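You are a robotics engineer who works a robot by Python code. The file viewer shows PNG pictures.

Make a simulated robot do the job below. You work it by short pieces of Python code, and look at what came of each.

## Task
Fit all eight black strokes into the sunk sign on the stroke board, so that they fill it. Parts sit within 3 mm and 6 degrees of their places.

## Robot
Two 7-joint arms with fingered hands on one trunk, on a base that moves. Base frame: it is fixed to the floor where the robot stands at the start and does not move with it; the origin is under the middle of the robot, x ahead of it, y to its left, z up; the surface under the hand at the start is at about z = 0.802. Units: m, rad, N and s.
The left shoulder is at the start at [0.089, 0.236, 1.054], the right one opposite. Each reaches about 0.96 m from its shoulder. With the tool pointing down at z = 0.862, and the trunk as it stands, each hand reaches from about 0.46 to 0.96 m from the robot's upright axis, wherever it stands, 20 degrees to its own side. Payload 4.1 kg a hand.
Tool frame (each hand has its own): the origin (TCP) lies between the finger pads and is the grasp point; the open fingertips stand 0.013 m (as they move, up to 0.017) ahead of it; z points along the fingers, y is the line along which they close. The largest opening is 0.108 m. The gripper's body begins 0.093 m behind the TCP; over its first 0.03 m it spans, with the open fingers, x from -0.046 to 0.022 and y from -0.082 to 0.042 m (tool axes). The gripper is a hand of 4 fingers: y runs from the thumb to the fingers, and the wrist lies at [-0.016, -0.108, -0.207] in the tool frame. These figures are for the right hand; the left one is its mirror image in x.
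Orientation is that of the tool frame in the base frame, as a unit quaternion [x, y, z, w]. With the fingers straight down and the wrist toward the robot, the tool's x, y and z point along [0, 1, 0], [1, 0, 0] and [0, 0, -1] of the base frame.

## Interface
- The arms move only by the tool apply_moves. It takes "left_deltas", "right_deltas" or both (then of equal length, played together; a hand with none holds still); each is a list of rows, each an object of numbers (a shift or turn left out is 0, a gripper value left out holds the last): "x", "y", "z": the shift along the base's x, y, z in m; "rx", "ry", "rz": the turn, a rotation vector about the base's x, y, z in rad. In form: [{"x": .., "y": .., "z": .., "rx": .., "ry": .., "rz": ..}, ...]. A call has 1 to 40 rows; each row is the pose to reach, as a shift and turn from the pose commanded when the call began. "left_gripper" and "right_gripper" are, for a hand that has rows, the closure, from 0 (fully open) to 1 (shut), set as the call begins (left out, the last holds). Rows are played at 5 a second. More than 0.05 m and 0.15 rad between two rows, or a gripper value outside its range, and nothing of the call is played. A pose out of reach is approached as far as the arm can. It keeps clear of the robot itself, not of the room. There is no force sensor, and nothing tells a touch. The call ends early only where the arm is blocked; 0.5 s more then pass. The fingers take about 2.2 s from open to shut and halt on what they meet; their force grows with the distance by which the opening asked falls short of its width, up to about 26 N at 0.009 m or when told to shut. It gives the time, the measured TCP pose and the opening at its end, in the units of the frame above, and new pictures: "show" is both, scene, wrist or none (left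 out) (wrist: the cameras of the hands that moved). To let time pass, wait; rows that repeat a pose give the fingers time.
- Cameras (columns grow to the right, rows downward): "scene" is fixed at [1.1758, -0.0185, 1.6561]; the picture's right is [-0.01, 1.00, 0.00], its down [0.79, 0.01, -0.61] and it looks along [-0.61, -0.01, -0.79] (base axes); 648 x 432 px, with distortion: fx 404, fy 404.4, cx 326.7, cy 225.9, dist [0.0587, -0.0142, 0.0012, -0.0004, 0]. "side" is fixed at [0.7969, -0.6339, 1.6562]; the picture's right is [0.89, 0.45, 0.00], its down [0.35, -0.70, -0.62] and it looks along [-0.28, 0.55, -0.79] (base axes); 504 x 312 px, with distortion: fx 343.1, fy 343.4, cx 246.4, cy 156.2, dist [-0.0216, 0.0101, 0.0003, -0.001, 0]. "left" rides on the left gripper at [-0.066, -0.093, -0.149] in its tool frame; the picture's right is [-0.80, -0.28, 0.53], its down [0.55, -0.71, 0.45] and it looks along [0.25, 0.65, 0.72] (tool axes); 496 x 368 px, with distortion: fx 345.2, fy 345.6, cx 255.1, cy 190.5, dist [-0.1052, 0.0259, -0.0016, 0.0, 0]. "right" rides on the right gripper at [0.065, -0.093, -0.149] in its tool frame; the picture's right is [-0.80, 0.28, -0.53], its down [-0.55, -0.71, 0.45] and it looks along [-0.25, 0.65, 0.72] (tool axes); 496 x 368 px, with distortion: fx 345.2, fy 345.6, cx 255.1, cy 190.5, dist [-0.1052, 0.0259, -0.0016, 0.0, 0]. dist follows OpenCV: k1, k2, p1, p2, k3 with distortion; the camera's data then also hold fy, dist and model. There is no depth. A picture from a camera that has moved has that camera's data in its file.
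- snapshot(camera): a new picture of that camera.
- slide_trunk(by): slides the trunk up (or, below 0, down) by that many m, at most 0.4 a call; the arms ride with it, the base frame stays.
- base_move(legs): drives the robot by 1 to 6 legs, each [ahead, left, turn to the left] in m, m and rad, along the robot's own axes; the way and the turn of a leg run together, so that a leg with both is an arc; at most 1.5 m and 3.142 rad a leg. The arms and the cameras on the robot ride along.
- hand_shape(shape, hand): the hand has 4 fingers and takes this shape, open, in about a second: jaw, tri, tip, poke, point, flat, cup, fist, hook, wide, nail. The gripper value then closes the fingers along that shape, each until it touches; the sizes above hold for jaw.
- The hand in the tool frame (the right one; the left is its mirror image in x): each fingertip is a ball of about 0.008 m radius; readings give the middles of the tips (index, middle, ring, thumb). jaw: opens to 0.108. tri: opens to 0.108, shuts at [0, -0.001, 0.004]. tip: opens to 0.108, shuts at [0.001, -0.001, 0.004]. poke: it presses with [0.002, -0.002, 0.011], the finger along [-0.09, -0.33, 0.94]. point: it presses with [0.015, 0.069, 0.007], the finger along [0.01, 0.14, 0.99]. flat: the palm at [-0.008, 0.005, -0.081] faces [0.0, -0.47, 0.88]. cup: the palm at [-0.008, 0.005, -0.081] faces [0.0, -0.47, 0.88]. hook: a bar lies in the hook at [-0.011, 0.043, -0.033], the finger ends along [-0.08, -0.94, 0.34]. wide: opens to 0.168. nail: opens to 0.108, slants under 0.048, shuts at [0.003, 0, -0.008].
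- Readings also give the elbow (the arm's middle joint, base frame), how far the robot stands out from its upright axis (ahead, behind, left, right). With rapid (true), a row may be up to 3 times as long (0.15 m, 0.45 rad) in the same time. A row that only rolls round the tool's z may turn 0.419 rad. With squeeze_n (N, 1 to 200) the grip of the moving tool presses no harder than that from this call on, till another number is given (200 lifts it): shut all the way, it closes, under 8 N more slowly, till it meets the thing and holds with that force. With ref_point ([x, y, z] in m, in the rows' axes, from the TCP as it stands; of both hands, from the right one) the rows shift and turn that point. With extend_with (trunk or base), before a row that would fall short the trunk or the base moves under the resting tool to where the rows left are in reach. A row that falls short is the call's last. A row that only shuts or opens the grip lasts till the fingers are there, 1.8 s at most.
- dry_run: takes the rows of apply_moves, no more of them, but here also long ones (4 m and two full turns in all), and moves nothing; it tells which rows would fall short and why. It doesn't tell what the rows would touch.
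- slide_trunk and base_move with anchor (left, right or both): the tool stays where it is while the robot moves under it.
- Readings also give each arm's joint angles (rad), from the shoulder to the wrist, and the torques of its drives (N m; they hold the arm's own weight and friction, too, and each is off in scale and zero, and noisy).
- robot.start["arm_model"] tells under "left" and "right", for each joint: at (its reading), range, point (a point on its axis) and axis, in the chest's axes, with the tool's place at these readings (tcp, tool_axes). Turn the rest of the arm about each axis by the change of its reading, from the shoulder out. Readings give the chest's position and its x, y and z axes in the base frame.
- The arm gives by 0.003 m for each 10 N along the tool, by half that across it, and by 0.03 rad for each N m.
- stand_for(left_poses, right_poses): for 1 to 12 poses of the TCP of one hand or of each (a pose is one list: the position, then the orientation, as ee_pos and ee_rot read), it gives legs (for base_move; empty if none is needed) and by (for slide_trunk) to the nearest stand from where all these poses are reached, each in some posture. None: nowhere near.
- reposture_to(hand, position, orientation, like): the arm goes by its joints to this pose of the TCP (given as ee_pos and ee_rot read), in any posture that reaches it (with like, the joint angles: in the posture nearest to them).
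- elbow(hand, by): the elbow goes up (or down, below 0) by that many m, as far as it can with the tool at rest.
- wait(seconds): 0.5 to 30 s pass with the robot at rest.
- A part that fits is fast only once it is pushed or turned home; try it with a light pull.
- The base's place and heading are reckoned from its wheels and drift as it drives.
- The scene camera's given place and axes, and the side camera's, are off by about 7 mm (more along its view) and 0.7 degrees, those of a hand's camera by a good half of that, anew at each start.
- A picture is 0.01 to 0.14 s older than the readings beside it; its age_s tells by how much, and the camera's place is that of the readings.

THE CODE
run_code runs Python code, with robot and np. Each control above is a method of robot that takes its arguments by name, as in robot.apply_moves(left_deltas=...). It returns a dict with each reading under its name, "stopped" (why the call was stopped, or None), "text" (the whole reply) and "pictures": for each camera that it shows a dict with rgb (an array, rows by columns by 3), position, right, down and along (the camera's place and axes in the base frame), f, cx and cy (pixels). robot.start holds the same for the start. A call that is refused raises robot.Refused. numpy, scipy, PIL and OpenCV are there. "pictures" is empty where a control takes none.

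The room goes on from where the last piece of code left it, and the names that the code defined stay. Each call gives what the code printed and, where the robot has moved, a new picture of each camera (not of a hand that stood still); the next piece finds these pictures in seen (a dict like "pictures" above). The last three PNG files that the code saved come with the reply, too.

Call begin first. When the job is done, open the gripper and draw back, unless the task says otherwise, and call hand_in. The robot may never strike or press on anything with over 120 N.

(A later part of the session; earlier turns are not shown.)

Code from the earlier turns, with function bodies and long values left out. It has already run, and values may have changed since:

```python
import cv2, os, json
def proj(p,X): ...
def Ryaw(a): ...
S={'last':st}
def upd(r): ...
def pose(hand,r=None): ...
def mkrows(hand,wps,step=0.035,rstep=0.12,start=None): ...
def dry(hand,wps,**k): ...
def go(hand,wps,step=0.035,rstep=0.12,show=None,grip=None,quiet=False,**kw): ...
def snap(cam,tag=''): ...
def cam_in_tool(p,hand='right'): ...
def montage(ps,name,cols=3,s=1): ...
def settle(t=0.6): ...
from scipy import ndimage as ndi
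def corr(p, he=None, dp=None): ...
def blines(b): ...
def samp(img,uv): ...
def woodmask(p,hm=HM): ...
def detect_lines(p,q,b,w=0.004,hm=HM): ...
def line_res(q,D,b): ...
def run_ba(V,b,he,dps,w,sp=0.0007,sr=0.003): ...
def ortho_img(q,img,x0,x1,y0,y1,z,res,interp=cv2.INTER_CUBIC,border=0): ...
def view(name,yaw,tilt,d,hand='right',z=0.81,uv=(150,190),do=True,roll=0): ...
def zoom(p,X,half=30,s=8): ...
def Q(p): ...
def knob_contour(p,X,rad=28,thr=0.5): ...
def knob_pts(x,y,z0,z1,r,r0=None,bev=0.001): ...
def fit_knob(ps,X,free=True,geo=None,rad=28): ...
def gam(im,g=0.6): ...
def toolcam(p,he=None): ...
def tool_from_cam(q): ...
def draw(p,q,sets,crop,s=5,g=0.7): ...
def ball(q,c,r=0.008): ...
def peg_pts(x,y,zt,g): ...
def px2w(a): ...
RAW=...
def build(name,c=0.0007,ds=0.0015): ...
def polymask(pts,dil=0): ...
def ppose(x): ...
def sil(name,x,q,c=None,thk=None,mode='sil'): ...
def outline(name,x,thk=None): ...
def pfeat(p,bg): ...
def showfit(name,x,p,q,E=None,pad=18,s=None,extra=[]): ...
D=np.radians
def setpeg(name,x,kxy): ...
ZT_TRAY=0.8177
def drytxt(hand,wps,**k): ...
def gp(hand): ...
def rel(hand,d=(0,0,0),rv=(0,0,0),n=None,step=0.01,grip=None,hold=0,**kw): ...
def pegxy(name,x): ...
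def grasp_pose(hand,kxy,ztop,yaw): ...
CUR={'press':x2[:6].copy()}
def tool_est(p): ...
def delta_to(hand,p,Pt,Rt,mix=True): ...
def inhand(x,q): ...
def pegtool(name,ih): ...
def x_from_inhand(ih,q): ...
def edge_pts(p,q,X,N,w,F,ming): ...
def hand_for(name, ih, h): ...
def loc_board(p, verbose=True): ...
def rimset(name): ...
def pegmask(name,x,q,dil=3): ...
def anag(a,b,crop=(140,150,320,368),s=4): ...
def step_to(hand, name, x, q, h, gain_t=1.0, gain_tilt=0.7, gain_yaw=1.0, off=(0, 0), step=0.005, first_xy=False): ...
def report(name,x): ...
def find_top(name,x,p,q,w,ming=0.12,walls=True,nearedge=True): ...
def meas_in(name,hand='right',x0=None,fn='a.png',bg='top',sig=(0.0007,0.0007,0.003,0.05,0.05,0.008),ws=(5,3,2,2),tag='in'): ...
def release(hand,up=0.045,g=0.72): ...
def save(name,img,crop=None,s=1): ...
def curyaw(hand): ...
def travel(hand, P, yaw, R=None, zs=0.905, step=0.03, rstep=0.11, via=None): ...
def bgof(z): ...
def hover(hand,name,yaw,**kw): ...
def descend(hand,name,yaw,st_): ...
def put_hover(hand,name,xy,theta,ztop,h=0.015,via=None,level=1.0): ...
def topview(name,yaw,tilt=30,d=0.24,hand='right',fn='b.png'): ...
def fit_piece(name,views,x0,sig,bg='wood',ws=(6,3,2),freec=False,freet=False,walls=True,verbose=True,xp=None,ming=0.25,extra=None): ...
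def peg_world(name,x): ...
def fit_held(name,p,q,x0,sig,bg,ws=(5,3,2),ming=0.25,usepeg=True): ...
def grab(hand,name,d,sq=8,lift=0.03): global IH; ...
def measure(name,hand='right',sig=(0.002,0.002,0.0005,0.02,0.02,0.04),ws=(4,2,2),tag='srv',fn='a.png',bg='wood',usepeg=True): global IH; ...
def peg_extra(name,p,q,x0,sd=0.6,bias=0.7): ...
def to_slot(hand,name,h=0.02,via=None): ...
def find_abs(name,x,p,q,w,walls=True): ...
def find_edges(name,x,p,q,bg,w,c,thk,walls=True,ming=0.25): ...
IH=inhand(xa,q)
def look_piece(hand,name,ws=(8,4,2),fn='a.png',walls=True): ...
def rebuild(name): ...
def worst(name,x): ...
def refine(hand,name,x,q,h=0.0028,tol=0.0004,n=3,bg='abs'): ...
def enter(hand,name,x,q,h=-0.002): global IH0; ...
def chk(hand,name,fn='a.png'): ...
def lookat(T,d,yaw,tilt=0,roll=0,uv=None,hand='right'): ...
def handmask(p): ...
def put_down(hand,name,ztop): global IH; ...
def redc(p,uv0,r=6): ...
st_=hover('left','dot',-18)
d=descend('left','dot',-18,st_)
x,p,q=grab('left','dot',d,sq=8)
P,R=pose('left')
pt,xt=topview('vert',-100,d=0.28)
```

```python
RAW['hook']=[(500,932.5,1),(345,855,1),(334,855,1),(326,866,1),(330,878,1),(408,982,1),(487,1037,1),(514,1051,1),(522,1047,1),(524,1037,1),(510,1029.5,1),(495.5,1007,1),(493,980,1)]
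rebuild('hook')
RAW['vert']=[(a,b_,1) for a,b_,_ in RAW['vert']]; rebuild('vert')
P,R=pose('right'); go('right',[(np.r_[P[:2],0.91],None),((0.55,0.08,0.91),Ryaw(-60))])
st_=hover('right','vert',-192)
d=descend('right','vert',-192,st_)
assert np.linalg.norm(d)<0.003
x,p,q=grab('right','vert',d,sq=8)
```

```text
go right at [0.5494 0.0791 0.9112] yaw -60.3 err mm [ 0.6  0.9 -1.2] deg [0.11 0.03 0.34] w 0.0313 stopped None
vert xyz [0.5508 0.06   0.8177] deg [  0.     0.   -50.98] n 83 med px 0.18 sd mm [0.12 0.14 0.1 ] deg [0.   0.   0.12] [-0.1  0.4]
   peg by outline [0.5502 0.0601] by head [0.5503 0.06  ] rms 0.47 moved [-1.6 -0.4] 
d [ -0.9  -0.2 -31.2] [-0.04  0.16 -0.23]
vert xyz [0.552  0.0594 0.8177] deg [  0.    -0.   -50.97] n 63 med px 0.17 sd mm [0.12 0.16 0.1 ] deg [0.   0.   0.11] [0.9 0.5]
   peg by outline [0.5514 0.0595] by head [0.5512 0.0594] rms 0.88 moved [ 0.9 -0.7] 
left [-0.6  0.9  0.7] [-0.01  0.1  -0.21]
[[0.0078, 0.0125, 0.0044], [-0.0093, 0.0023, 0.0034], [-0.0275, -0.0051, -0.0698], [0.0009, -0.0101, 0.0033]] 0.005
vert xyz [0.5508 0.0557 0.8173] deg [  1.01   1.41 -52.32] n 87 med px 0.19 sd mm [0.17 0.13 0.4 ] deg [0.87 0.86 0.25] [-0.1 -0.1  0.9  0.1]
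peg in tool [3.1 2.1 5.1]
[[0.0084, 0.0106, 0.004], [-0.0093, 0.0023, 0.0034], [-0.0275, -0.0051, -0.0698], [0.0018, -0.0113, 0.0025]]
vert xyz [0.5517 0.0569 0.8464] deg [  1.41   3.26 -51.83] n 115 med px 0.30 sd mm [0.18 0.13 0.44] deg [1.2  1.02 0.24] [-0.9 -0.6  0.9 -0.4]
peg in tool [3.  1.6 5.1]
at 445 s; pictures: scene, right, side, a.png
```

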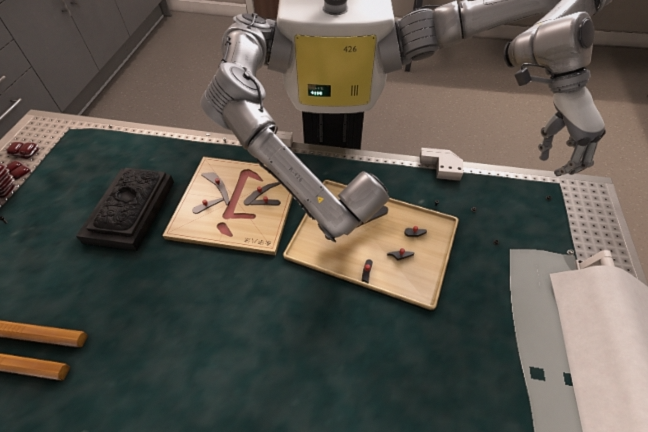

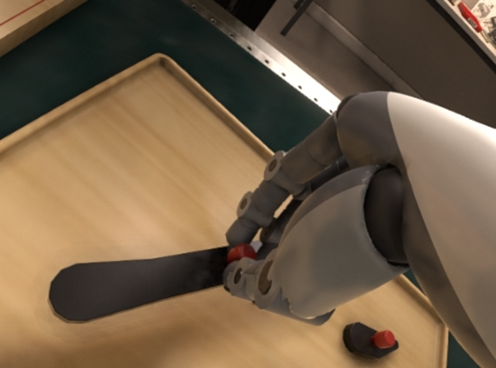

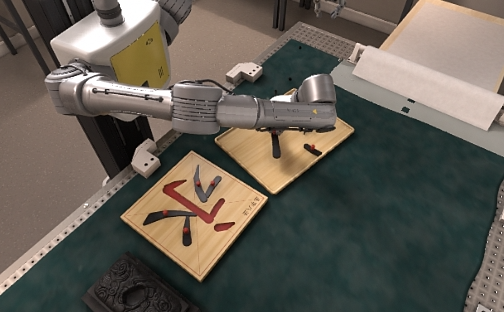

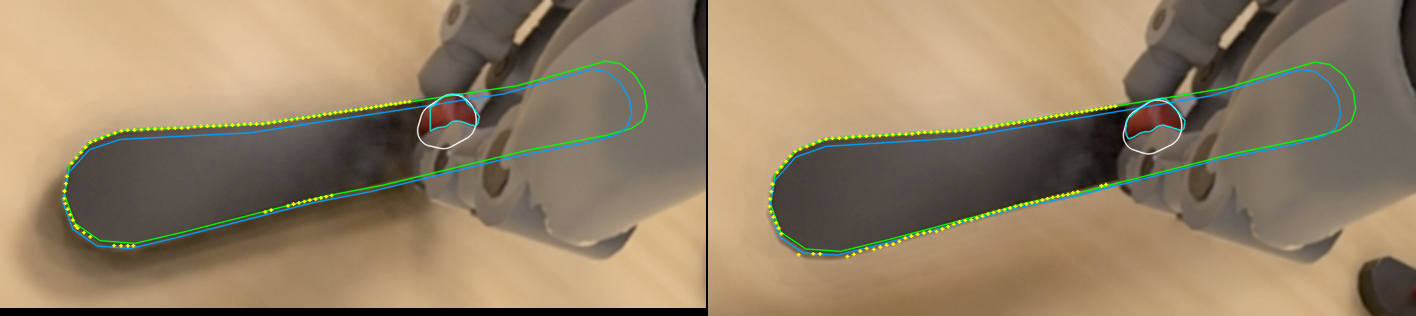

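```python
x,p,q=to_slot('right','vert',h=0.022)
save('b.png',draw(p,q,[],(30,215,290,345),6,0.6))
```

```text
slot [ 0.429 -0.266  0.865] yaw -139.9
board fix [ 0.8  0.6 -0.2  0.7  1.   0.3] n 116 [ 0 42 10  0 21 22  2 19] med mm 0.03 sd [0.06 0.06 0.1  0.55 0.63 0.38]
vert xyz [ 0.4308 -0.2675  0.8521] deg [ 2.67 -0.88  2.14] n 25 med px 0.81 sd mm [0.18 0.2  0.37] deg [1.29 1.41 0.28] [-0.6 -0.5 -0.2  0.3]
   err mm [0.31 0.86] yaw 2.14 tilt [ 2.67 -0.88] underside over top: 23.1..25.7 worst xy 4.69
   peg in tool [3.5 0.7 5.1]
at 452 s; pictures: scene, right, side, a.png, b.png
```

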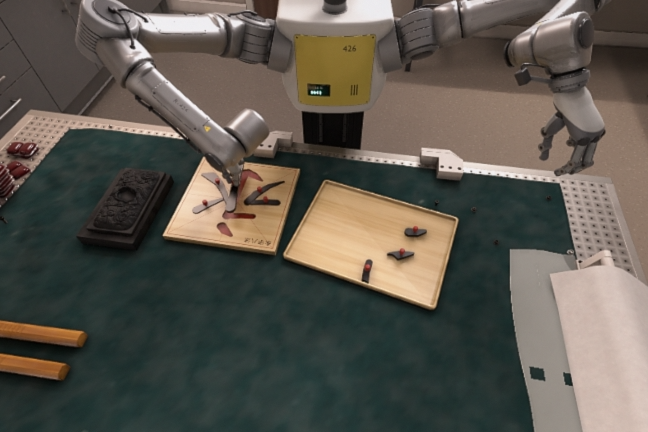

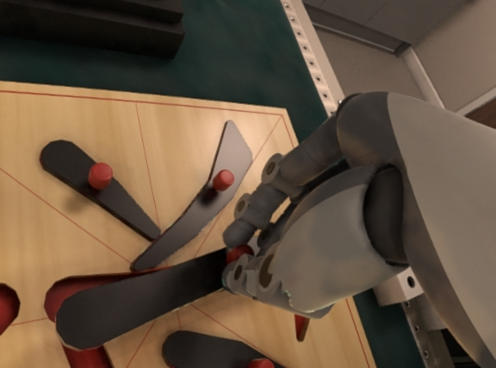

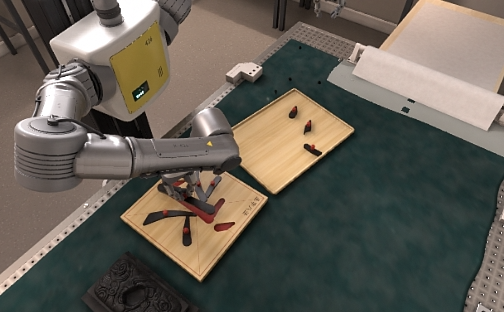

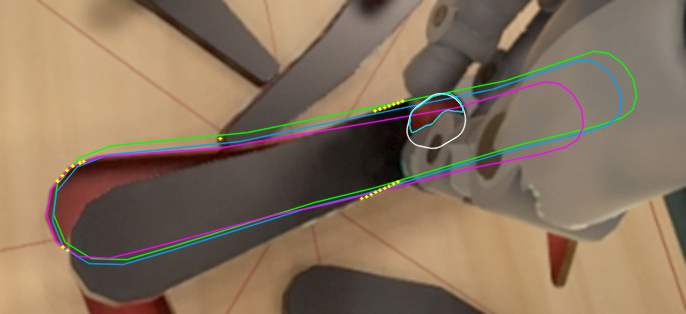

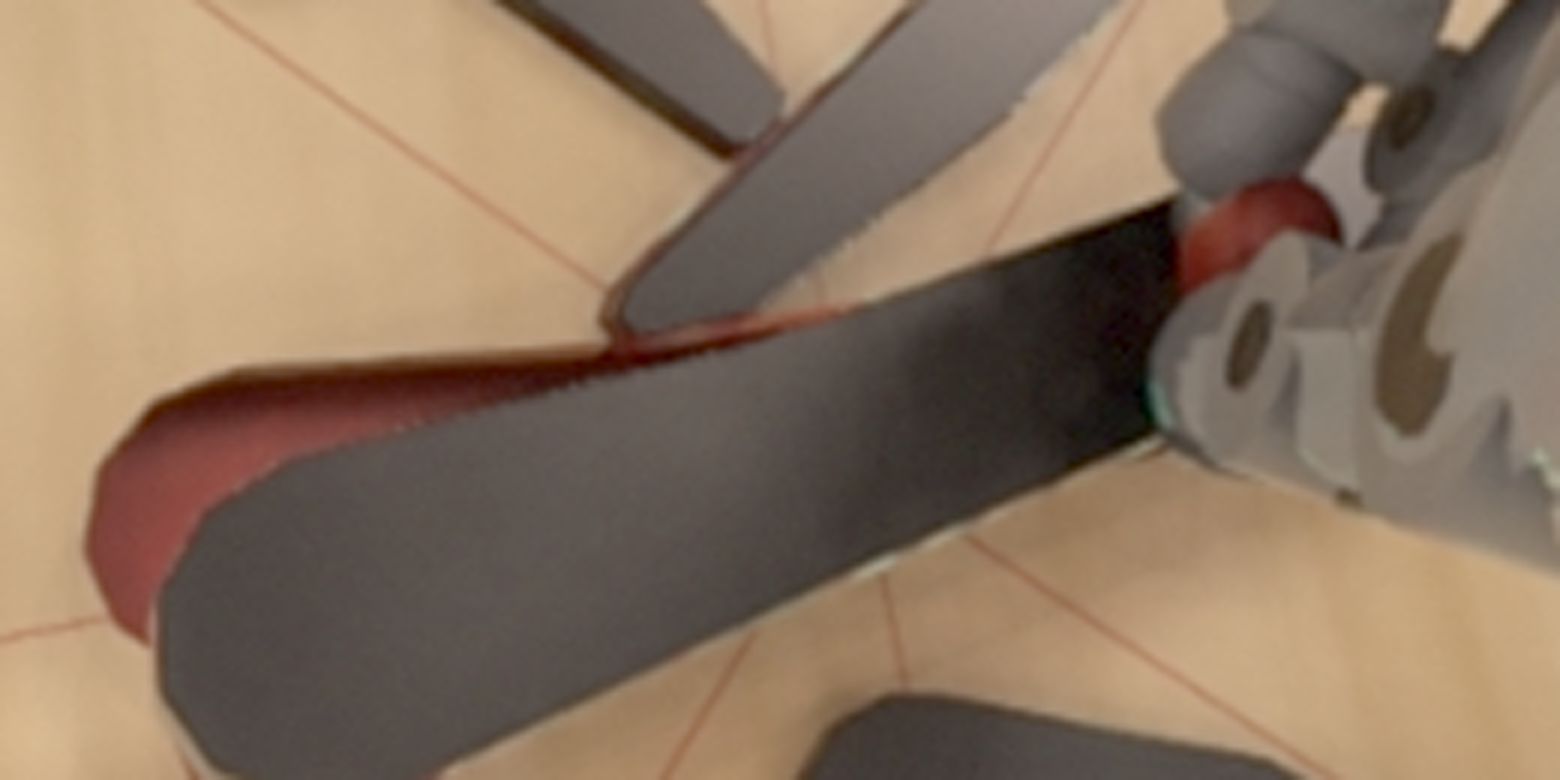

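```python
print(S['last']['right_fingertips'],S['last']['right_gripper_width'])
def find_alltop(name,x,p,q,w,walls=True):
    top,n,dn=sil(name,x,q); uv=proj(q,top); tn=np.cross(n,dn/np.linalg.norm(dn)); tu=proj(q,top+tn*1e-4)-uv; tu/=np.linalg.norm(tu,axis=1,keepdims=True)+1e-12
    nu=np.c_[-tu[:,1],tu[:,0]]; nu*=np.sign(((proj(q,top+n*1e-4)-uv)*nu).sum(1))[:,None]
    wd=((proj(q,top+dn)-uv)*nu).sum(1)
    o=np.arange(-w-1,w+1.01,0.25); G=uv[:,None]+nu[:,None]*o[None,:,None]
    f=p['rgb'][...,0].astype(np.float32)/40; pr=(samp(f,G)+samp(f,G+tu[:,None])+samp(f,G-tu[:,None]))/3
    occ=samp((handmask(p)|pegmask(name,x,q)).astype(np.float32),G)
    g=ndi.gaussian_filter1d(np.nan_to_num(pr),2.0,order=1,axis=1,mode='nearest')*4
    k=4+np.argmax(g[:,4:-4],1); i=np.arange(len(k)); gm=g[i,k]
    off=o[k]+0.25*0.5*(g[i,k-1]-g[i,k+1])/(g[i,k-1]-2*gm+g[i,k+1]-1e-9)
    ok=(~np.isnan(pr).any(1))&(np.nan_to_num(occ,nan=1).max(1)<0.5)&(gm>0.25)&(k>4)&(k<len(o)-5)&(wd<2.5)
    idx=np.where(ok)[0]
    return idx,np.zeros(len(idx),bool),(uv+nu*off[:,None])[idx],nu[idx]
_fe3=find_edges
def find_edges(name,x,p,q,bg,w,c,thk,walls=True,ming=0.25):
    if bg=='alltop': return find_alltop(name,x,p,q,w,walls)
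    return _fe3(name,x,p,q,bg,w,c,thk,walls,ming)
x0=x[:6].copy(); x0[3:]=[0,D(-3),D(10)]
x,E,sets=fit_held('vert',p,q,x0,(0.002,0.002,0.0005,0.06,0.06,0.06),'alltop',(10,5,3,2)); report('vert',x); IH=inhand(x,q); print(pegtool('vert',IH))
save('a.png',showfit('vert',x,p,q,E[0],pad=15,s=5,extra=[rimset('vert')]+sets))
```

```text
[[0.0099, 0.0101, 0.0061], [-0.0101, -0.0021, 0.002], [-0.0275, -0.0051, -0.0698], [0.0008, -0.0103, 0.0038]] 0.0
vert xyz [ 0.4295 -0.2678  0.8514] deg [0.81 0.9  8.96] n 104 med px 0.30 sd mm [0.09 0.12 0.43] deg [1.4  0.84 0.12] [-0.2  0.1  0.6  1.1]
   err mm [-0.96  0.51] yaw 8.96 tilt [0.81 0.9 ] underside over top: 22.1..25.2 worst xy 14.86
[0.00293066 0.0014788  0.00578694]
at 452 s; pictures: a.png
```

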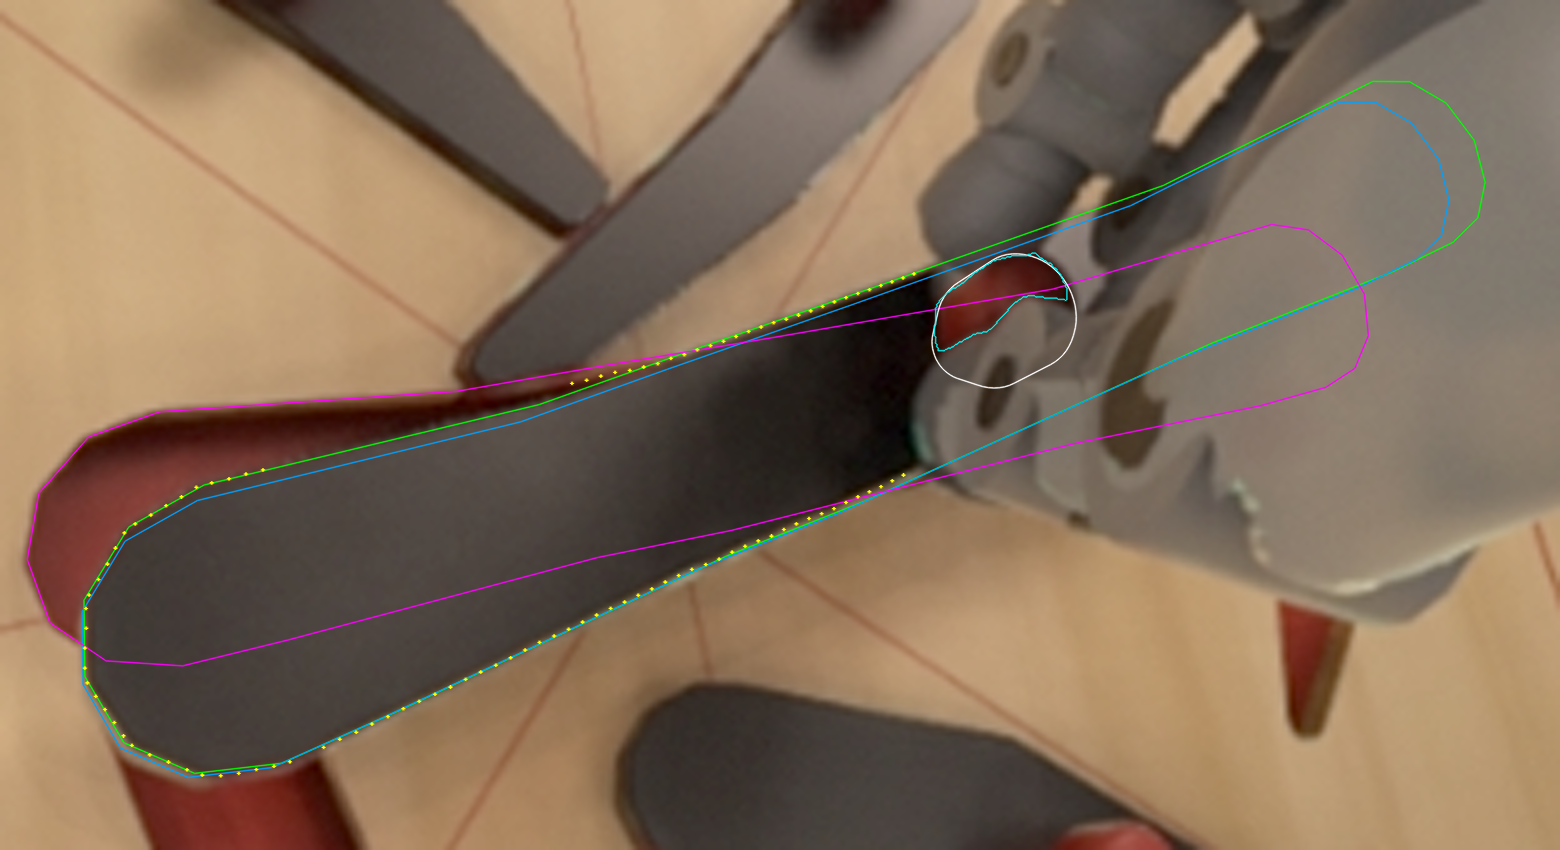

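```python
step_to('right','vert',x,q,0.018,gain_tilt=0.5); 
rel('right',[0,0,-0.013],step=0.005); settle(0.6); print(S['last']['right_fingertips'])
p=snap('right','srv'); q=loc_board(p); x0=x_from_inhand(IH,q)
x,E,sets=fit_held('vert',p,q,x0,(0.002,0.002,0.0003,0.03,0.03,0.05),'alltop',(8,4,2,1.5)); report('vert',x); IH=inhand(x,q); print(pegtool('vert',IH))
save('a.png',showfit('vert',x,p,q,E[0],pad=15,s=5,extra=[rimset('vert')]+sets))
```

```text
step mm [ 1.23 -0.21 -5.7 ] deg [-0.41 -0.45 -8.96]
[[0.0099, 0.0101, 0.0061], [-0.0101, -0.0021, 0.002], [-0.0275, -0.0051, -0.0698], [0.0007, -0.0104, 0.0037]]
board fix [ 0.4  0.9 -0.4  1.  -0.1 -0.6] n 121 [ 0 38 18  0 23 22  1 19] med mm 0.02 sd [0.06 0.05 0.09 0.45 0.56 0.38]
vert xyz [ 0.4308 -0.2684  0.8327] deg [-0.28  0.04  0.08] n 110 med px 0.20 sd mm [0.1  0.1  0.27] deg [1.08 0.68 0.11] [0.1 0.5 0.8 0.5]
   err mm [ 0.32 -0.08] yaw 0.08 tilt [-0.28  0.04] underside over top: 4.9..5.1 worst xy 0.39
[0.00271729 0.00145227 0.00603354]
at 455 s; pictures: scene, right, side, a.png
```

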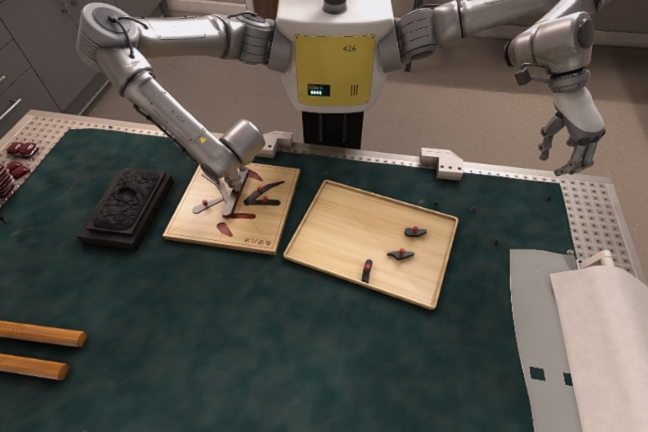

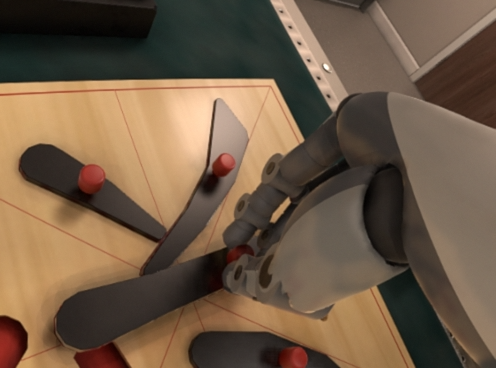

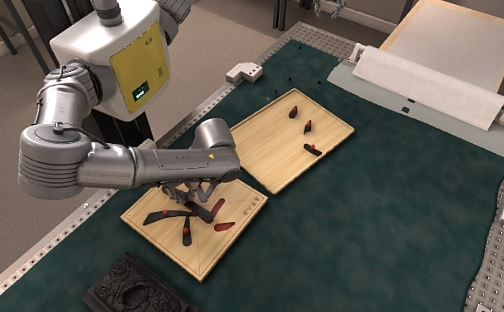

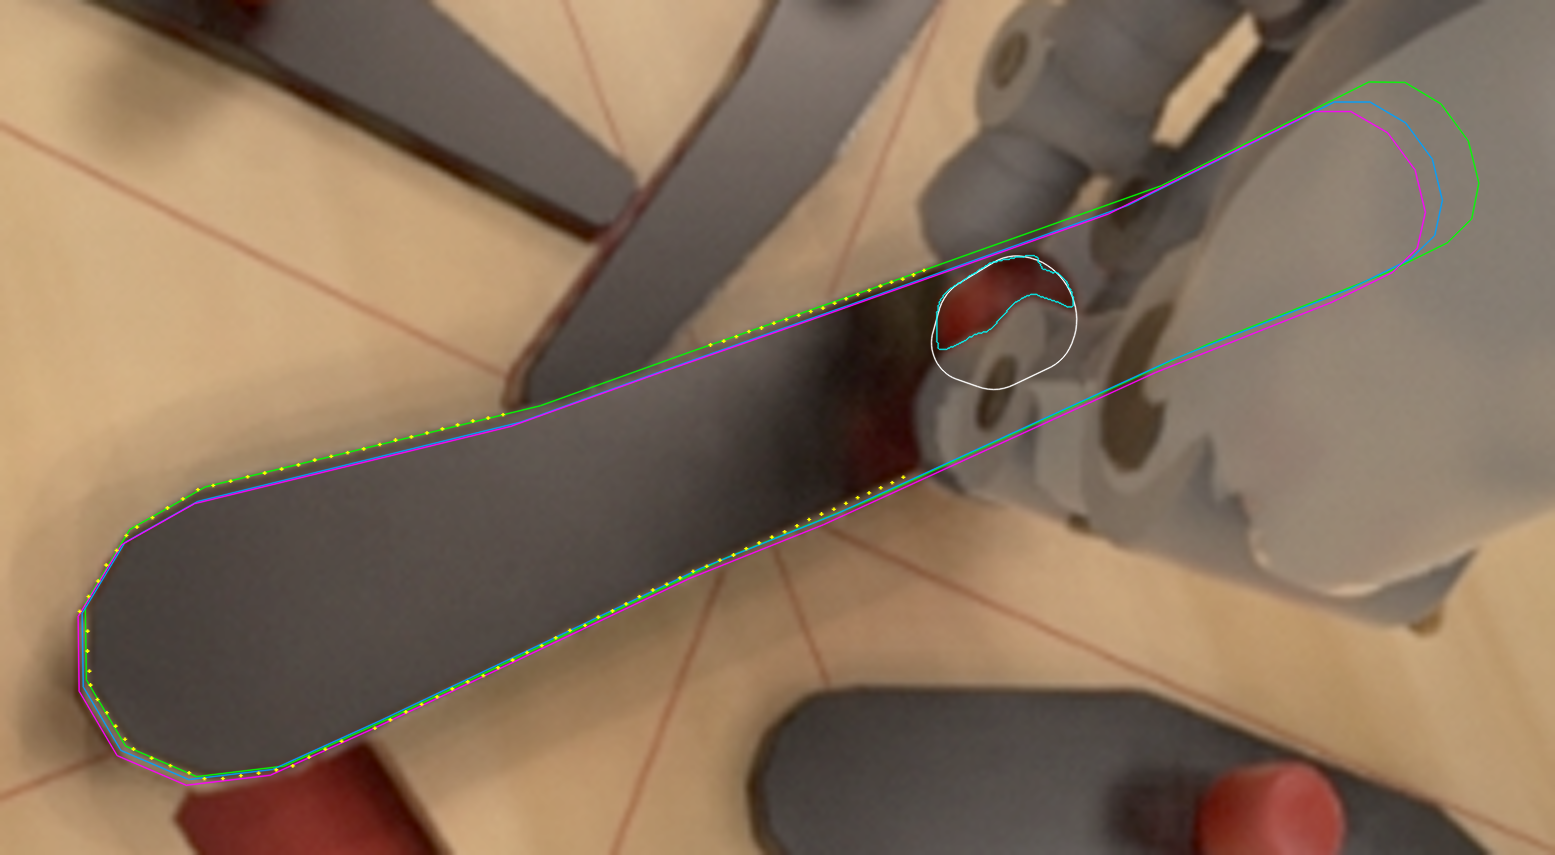

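```python
def mv(tag='srv',sig=(0.001,0.001,0.0003,0.01,0.01,0.02),fn='a.png',name='vert',bg='alltop',keep=True):
    global IH
    p=snap('right',tag); q=loc_board(p,False); x0=x_from_inhand(IH,q); print('unmoved:'); report(name,x0)
    x,E,sets=fit_held(name,p,q,x0,sig,bg,(4,2,1.5)); report(name,x)
    if keep: IH=inhand(x,q)
    print('   tool',np.round(tool_from_cam(q)[0],4),S['last']['right_fingertips'])
    save(fn,showfit(name,x,p,q,E[0],pad=15,s=5,extra=[rimset(name)]+sets))
    return x,p,q
step_to('right','vert',x,q,0.0025,gain_tilt=0,gain_t=0.8); settle(0.5)
x,p,q=mv(fn='b.png')
if worst('vert',x)<0.0007:
    IH0=IH
    step_to('right','vert',x,q,0.001,gain_tilt=0,gain_t=0.7,gain_yaw=0.7); rel('right',[0,0,-0.003],n=4); settle(0.6)
    x,p,q=mv(sig=(0.001,0.001,0.001,0.03,0.03,0.02),keep=False)
```

```text
step mm [-0.26  0.06 -2.5 ] deg [ 0.   -0.   -0.08]
unmoved:
   err mm [-0.75  0.7 ] yaw 0.08 tilt [-0.28  0.05] underside over top: 3.0..3.1 worst xy 1.09
vert xyz [ 0.4296 -0.2677  0.8305] deg [-0.26  0.01  0.27] n 104 med px 0.19 sd mm [0.11 0.1  0.26] deg [0.53 0.45 0.11] [-0.4  0.   1.2  2.1]
   err mm [-0.88  0.68] yaw 0.27 tilt [-0.26  0.01] underside over top: 2.7..2.9 worst xy 1.36
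   tool [ 0.4287 -0.265   0.8474] [[0.0099, 0.0101, 0.0061], [-0.0101, -0.0021, 0.002], [-0.0275, -0.0051, -0.0698], [0.0012, -0.0101, 0.0042]]
at 456 s; pictures: scene, side, b.png
```

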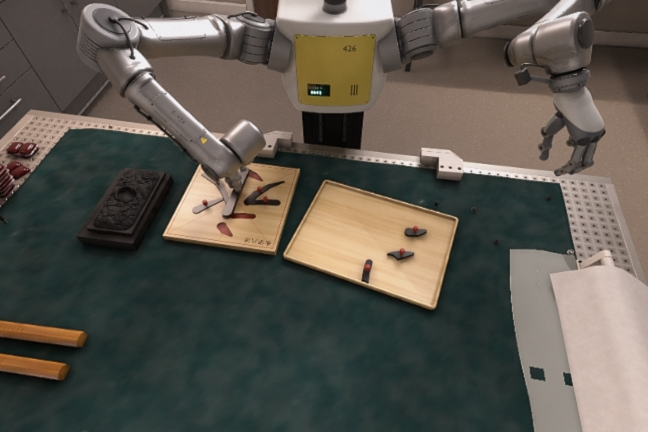

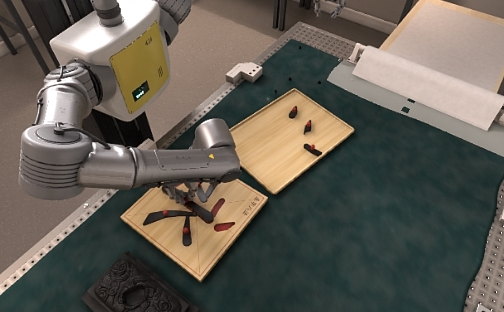

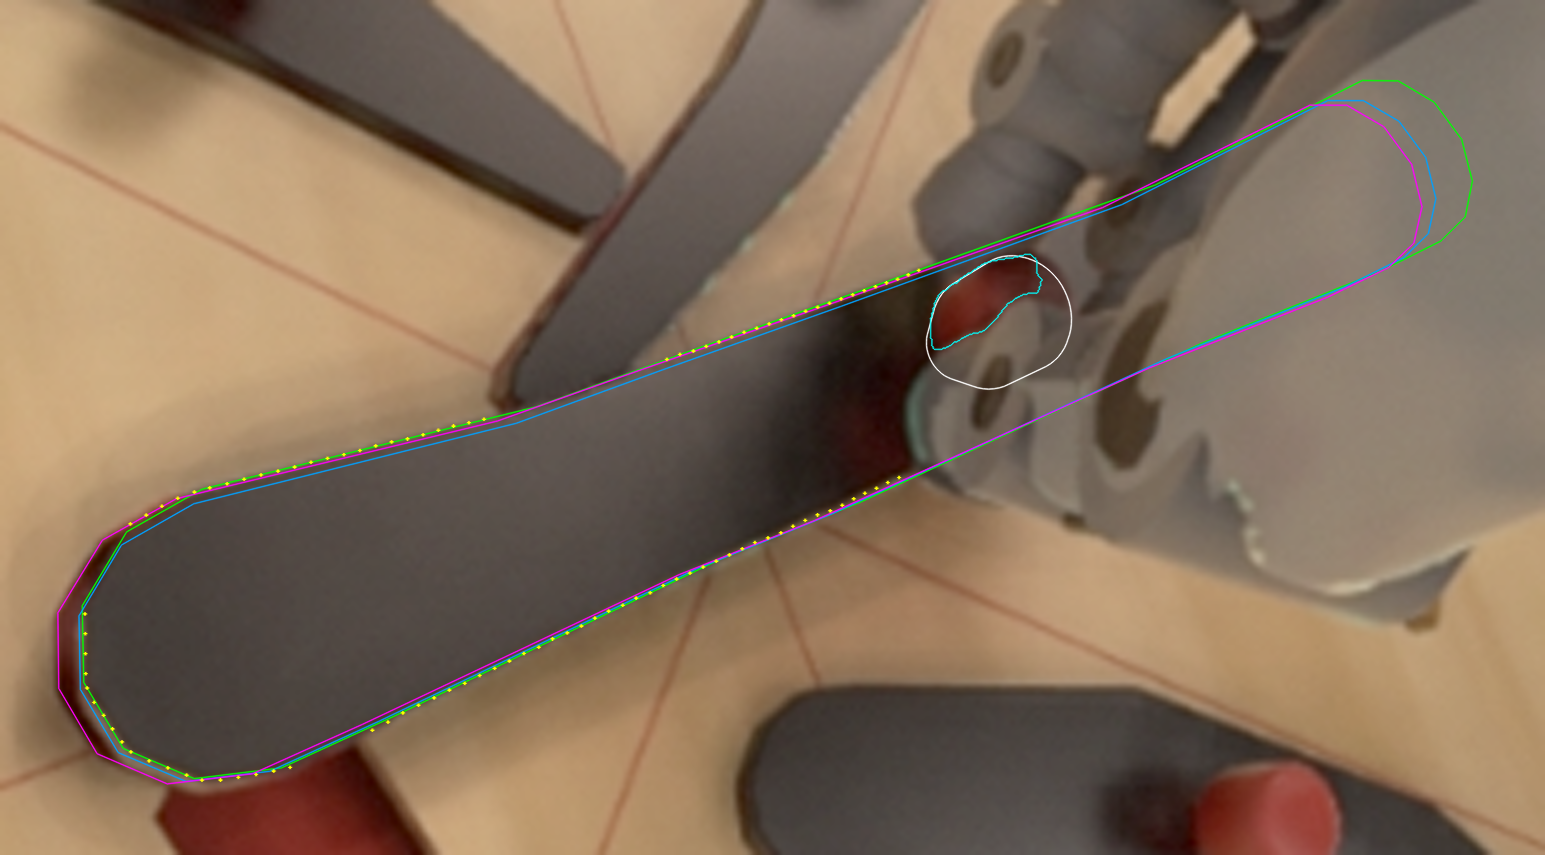

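```python
for i in range(4):
    step_to('right','vert',x,q,0.0023,gain_tilt=0,gain_t=0.8,gain_yaw=0.8); settle(0.5)
    x,p,q=mv(fn='b.png')
    if worst('vert',x)<0.0005: break
if worst('vert',x)<0.0005:
    IH0=IH
    rel('right',[0,0,-0.0045],n=5); settle(0.6)
    x,p,q=mv(sig=(0.001,0.001,0.001,0.03,0.03,0.02),keep=False)
```

```text
step mm [ 0.72 -0.54 -0.53] deg [ 0.   -0.   -0.22]
unmoved:
   err mm [ 0.02 -0.21] yaw 0.27 tilt [-0.28  0.02] underside over top: 1.3..1.5 worst xy 0.68
vert xyz [ 0.4306 -0.2685  0.829 ] deg [-0.33 -0.36  0.2 ] n 106 med px 0.22 sd mm [0.1  0.1  0.26] deg [0.53 0.45 0.11] [-0.4 -0.2  1.1  2. ]
   err mm [ 0.11 -0.1 ] yaw 0.20 tilt [-0.33 -0.36] underside over top: 0.7..2.0 worst xy 0.48
   tool [ 0.4296 -0.2659  0.846 ] [[0.0099, 0.0101, 0.0061], [-0.0101, -0.0021, 0.002], [-0.0275, -0.0051, -0.0698], [0.0009, -0.0107, 0.0025]]
unmoved:
   err mm [ 0.21 -0.61] yaw 0.18 tilt [-0.29 -0.4 ] underside over top: -3.6..-2.2 worst xy 0.96
vert xyz [ 0.4306 -0.2693  0.8237] deg [ 0.66 -1.34 -0.13] n 100 med px 0.20 sd mm [0.1  0.14 0.54] deg [1.16 0.96 0.15] [-0.5 -0.7  0.6  1.7]
   err mm [ 0.19 -0.93] yaw -0.13 tilt [ 0.66 -1.34] underside over top: -6.0..-2.0 worst xy 1.10
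   tool [ 0.4297 -0.2664  0.8418] [[0.0099, 0.0101, 0.0061], [-0.0101, -0.0021, 0.002], [-0.0275, -0.0051, -0.0698], [0.0003, -0.0102, 0.0044]]
at 459 s; pictures: scene, right, side, b.png, a.png
```

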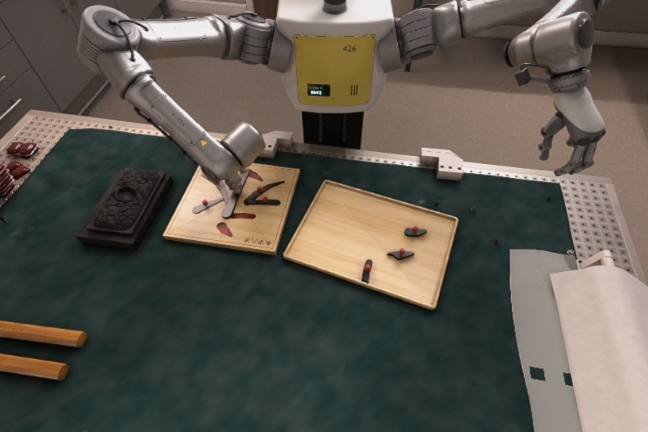

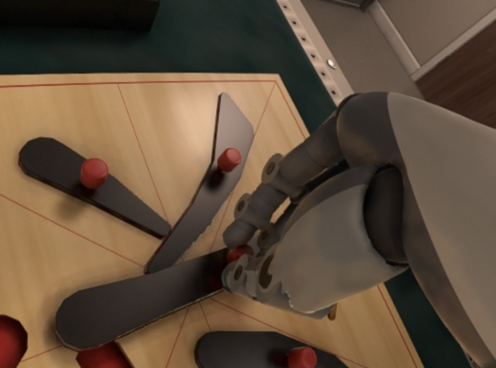

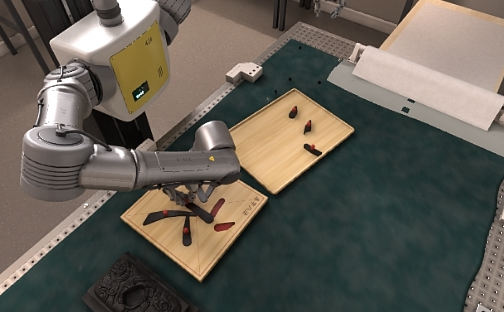

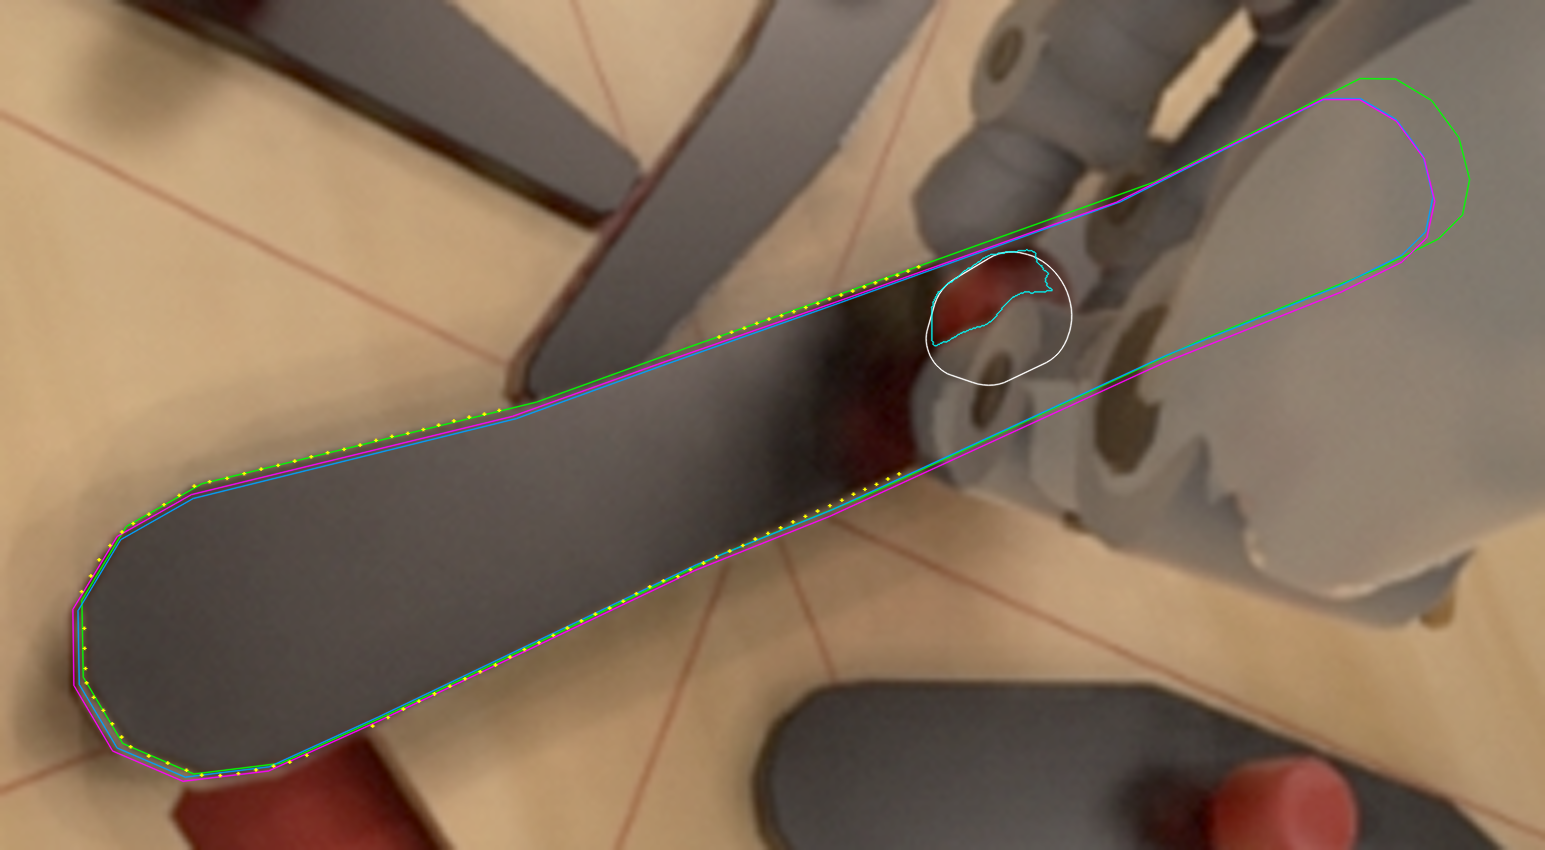

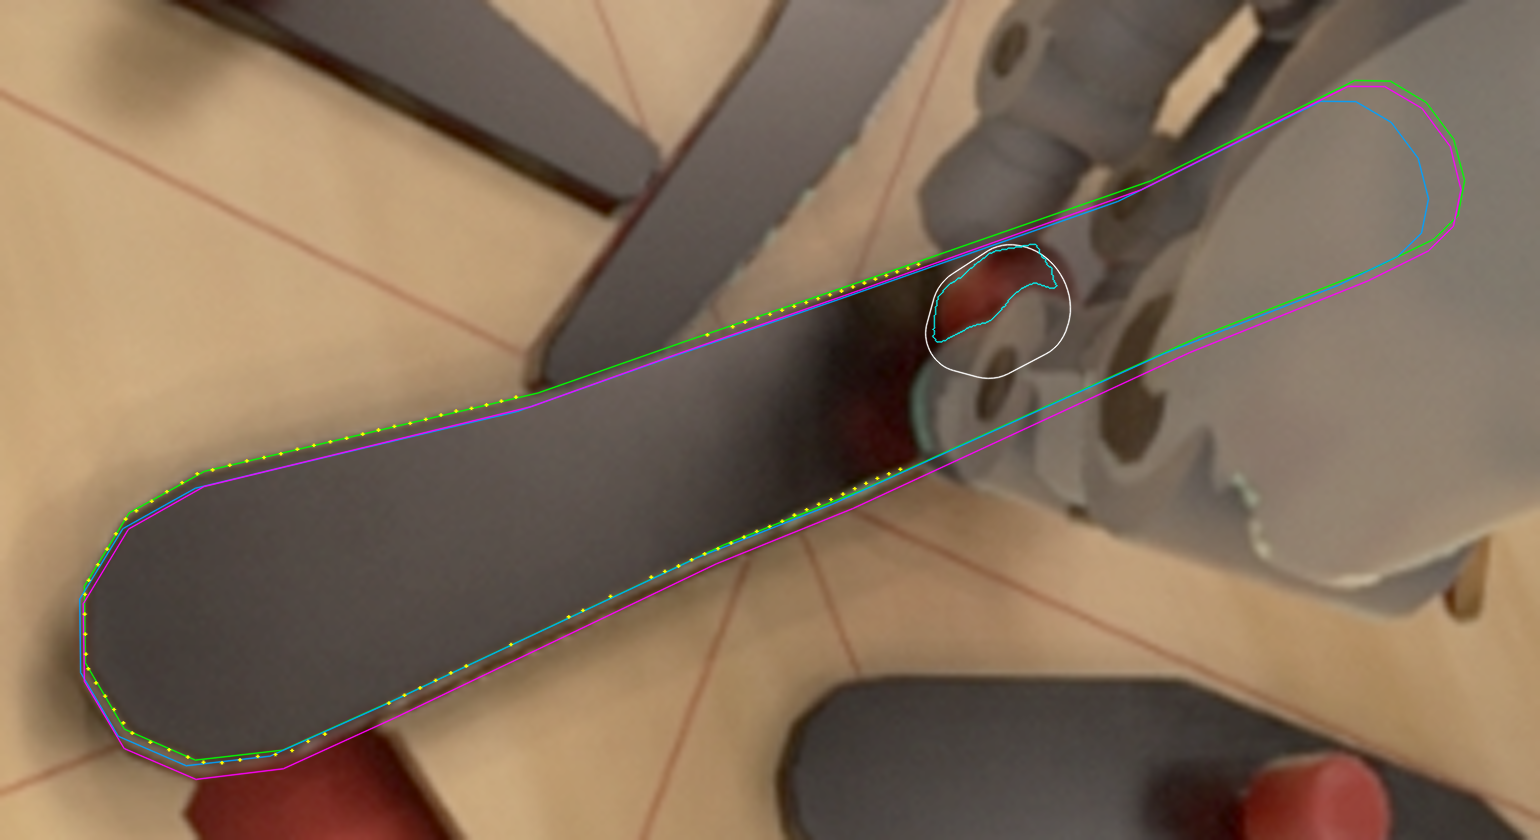

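```python
pprev=p
rel('right',[0.0,0.0008,0],n=3); settle(0.6)
x,p,q=mv(sig=(0.001,0.001,0.001,0.03,0.03,0.02),keep=False)
save('b.png',draw(p,q,[],(40,215,290,365),6,0.6))
```

```text
unmoved:
   err mm [-0.    0.71] yaw 0.17 tilt [-0.32 -0.39] underside over top: -3.6..-2.2 worst xy 0.95
vert xyz [ 0.4305 -0.2681  0.8245] deg [-0.02 -2.31 -0.1 ] n 108 med px 0.19 sd mm [0.12 0.12 0.43] deg [1.12 0.84 0.14] [-0.2 -0.1  0.   0. ]
   err mm [0.06 0.23] yaw -0.10 tilt [-0.02 -2.31] underside over top: -6.9..0.4 worst xy 0.62
   tool [ 0.4295 -0.2651  0.8418] [[0.0099, 0.0101, 0.0061], [-0.0101, -0.0021, 0.002], [-0.0275, -0.0051, -0.0698], [0.0003, -0.0102, 0.0044]]
at 461 s; pictures: scene, side, a.png, b.png
```

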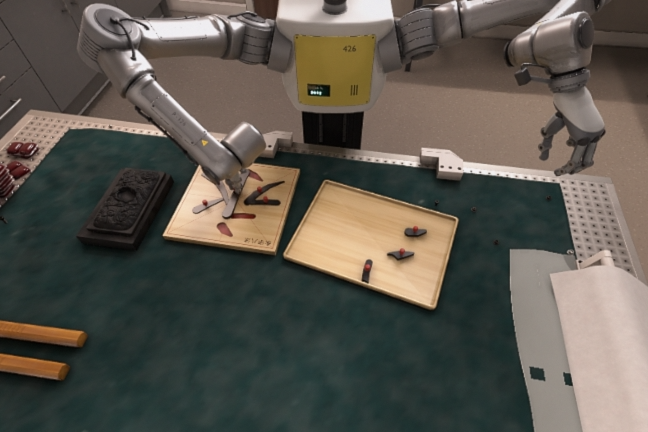

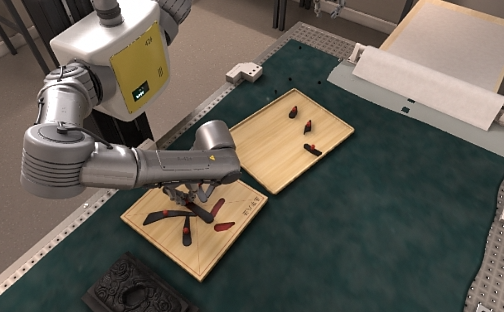

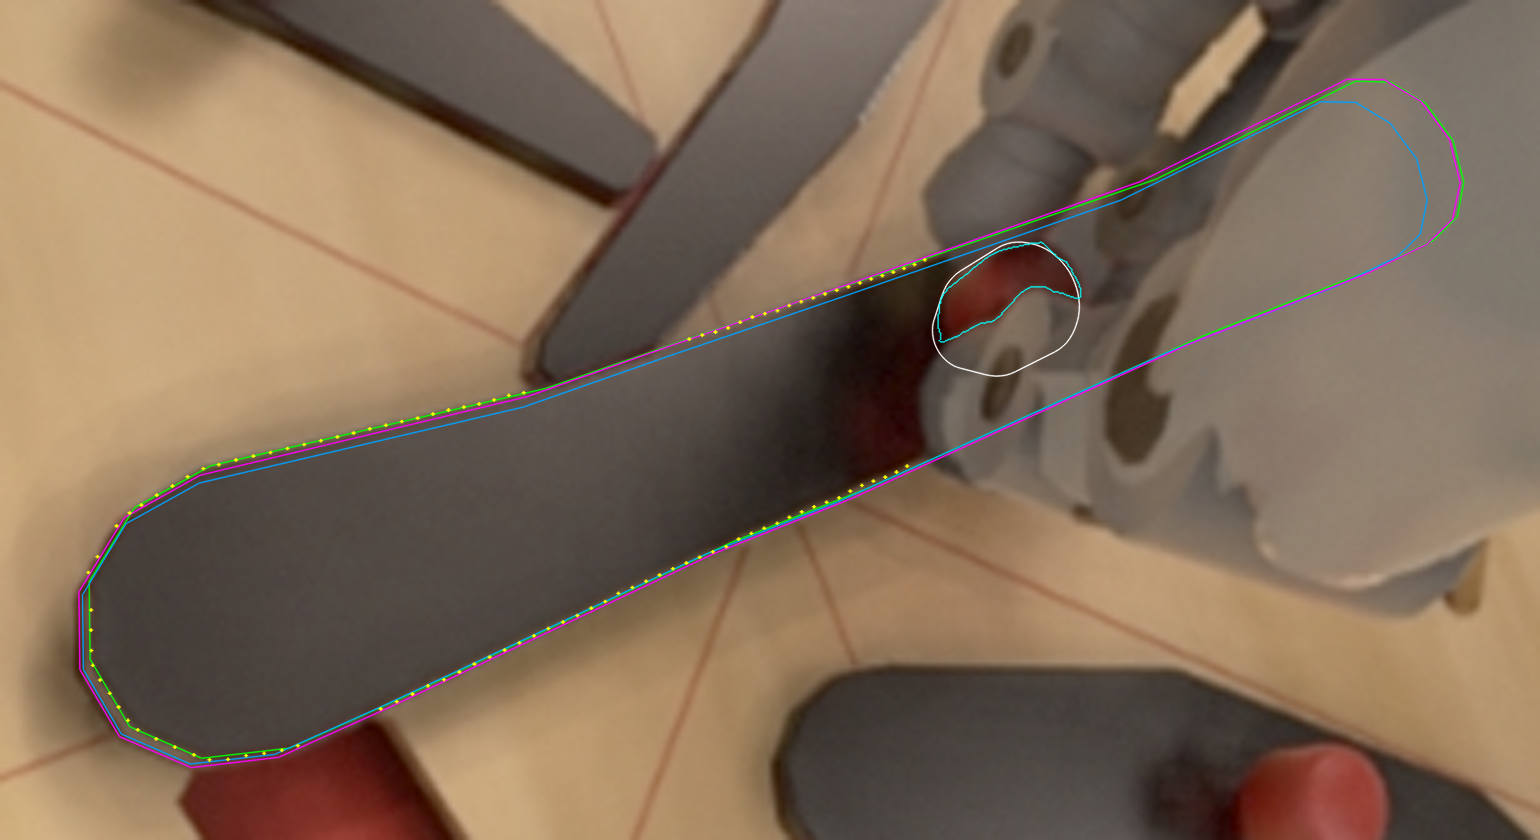

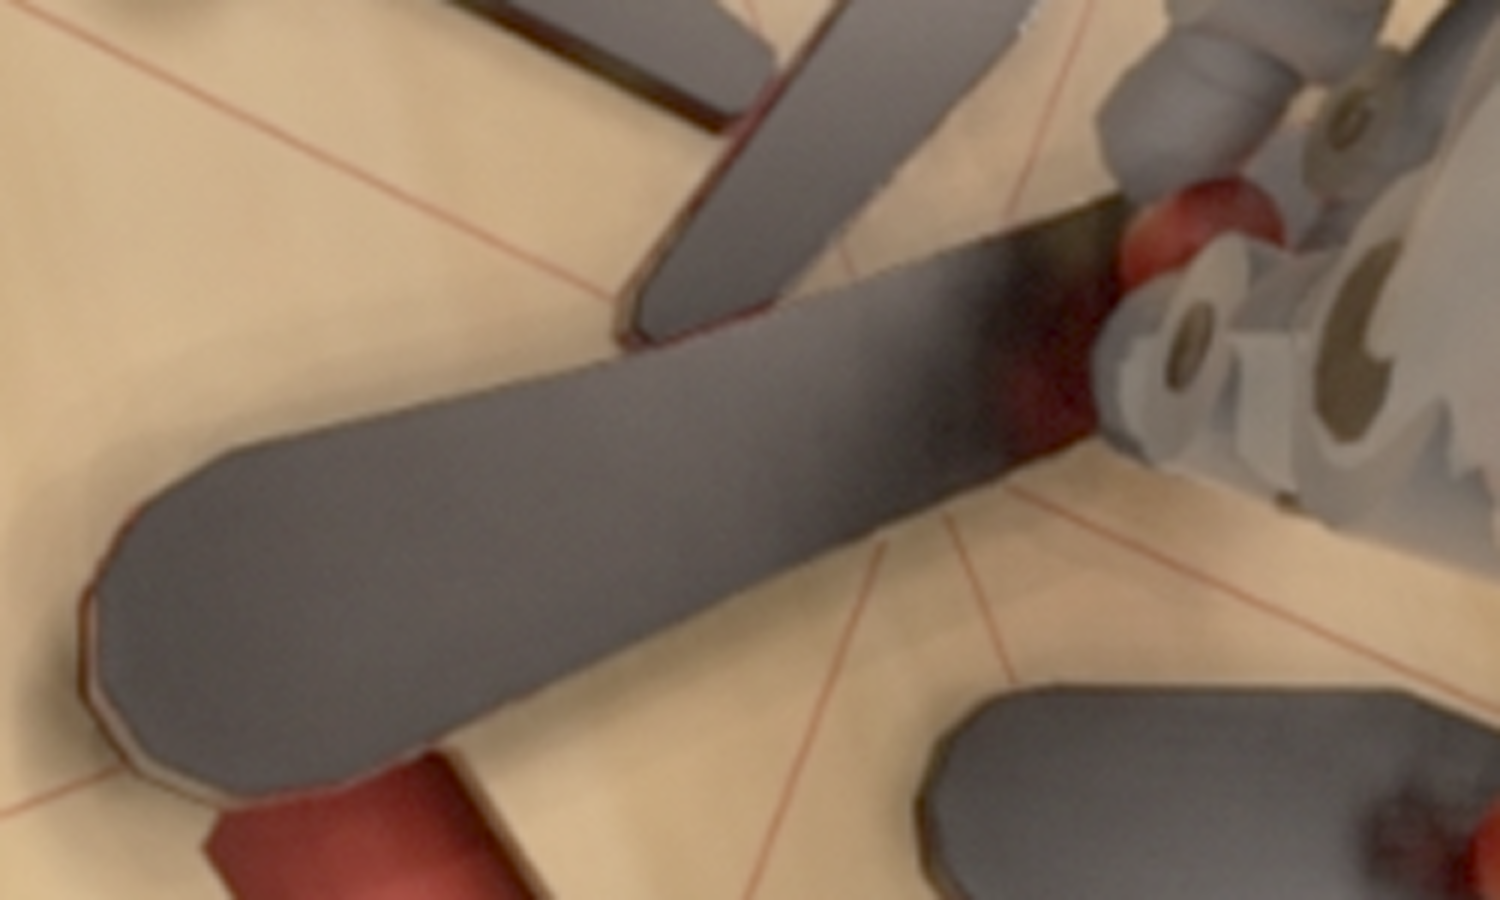

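```python
rel('right',[0,-0.0001,-0.002],n=4); settle(0.6)
x,p,q=mv(sig=(0.001,0.001,0.001,0.03,0.03,0.02),keep=False)
save('a.png',draw(p,q,[],(40,215,290,365),6,0.6))
```

```text
unmoved:
   err mm [-0.15  0.57] yaw 0.20 tilt [-0.33 -0.37] underside over top: -4.9..-3.5 worst xy 0.83
vert xyz [ 0.4315 -0.2684  0.824 ] deg [ 1.05 -1.72  0.01] n 109 med px 0.21 sd mm [0.12 0.13 0.52] deg [1.16 0.93 0.14] [-0.7 -1.  -0.1  1.4]
   err mm [ 1.01 -0.05] yaw 0.01 tilt [ 1.05 -1.72] underside over top: -6.2..-1.2 worst xy 1.29
   tool [ 0.4294 -0.2652  0.8405] [[0.0099, 0.0101, 0.0061], [-0.0101, -0.0021, 0.002], [-0.0275, -0.0051, -0.0698], [0.0003, -0.0102, 0.0044]]
at 463 s; pictures: scene, side, a.png
```

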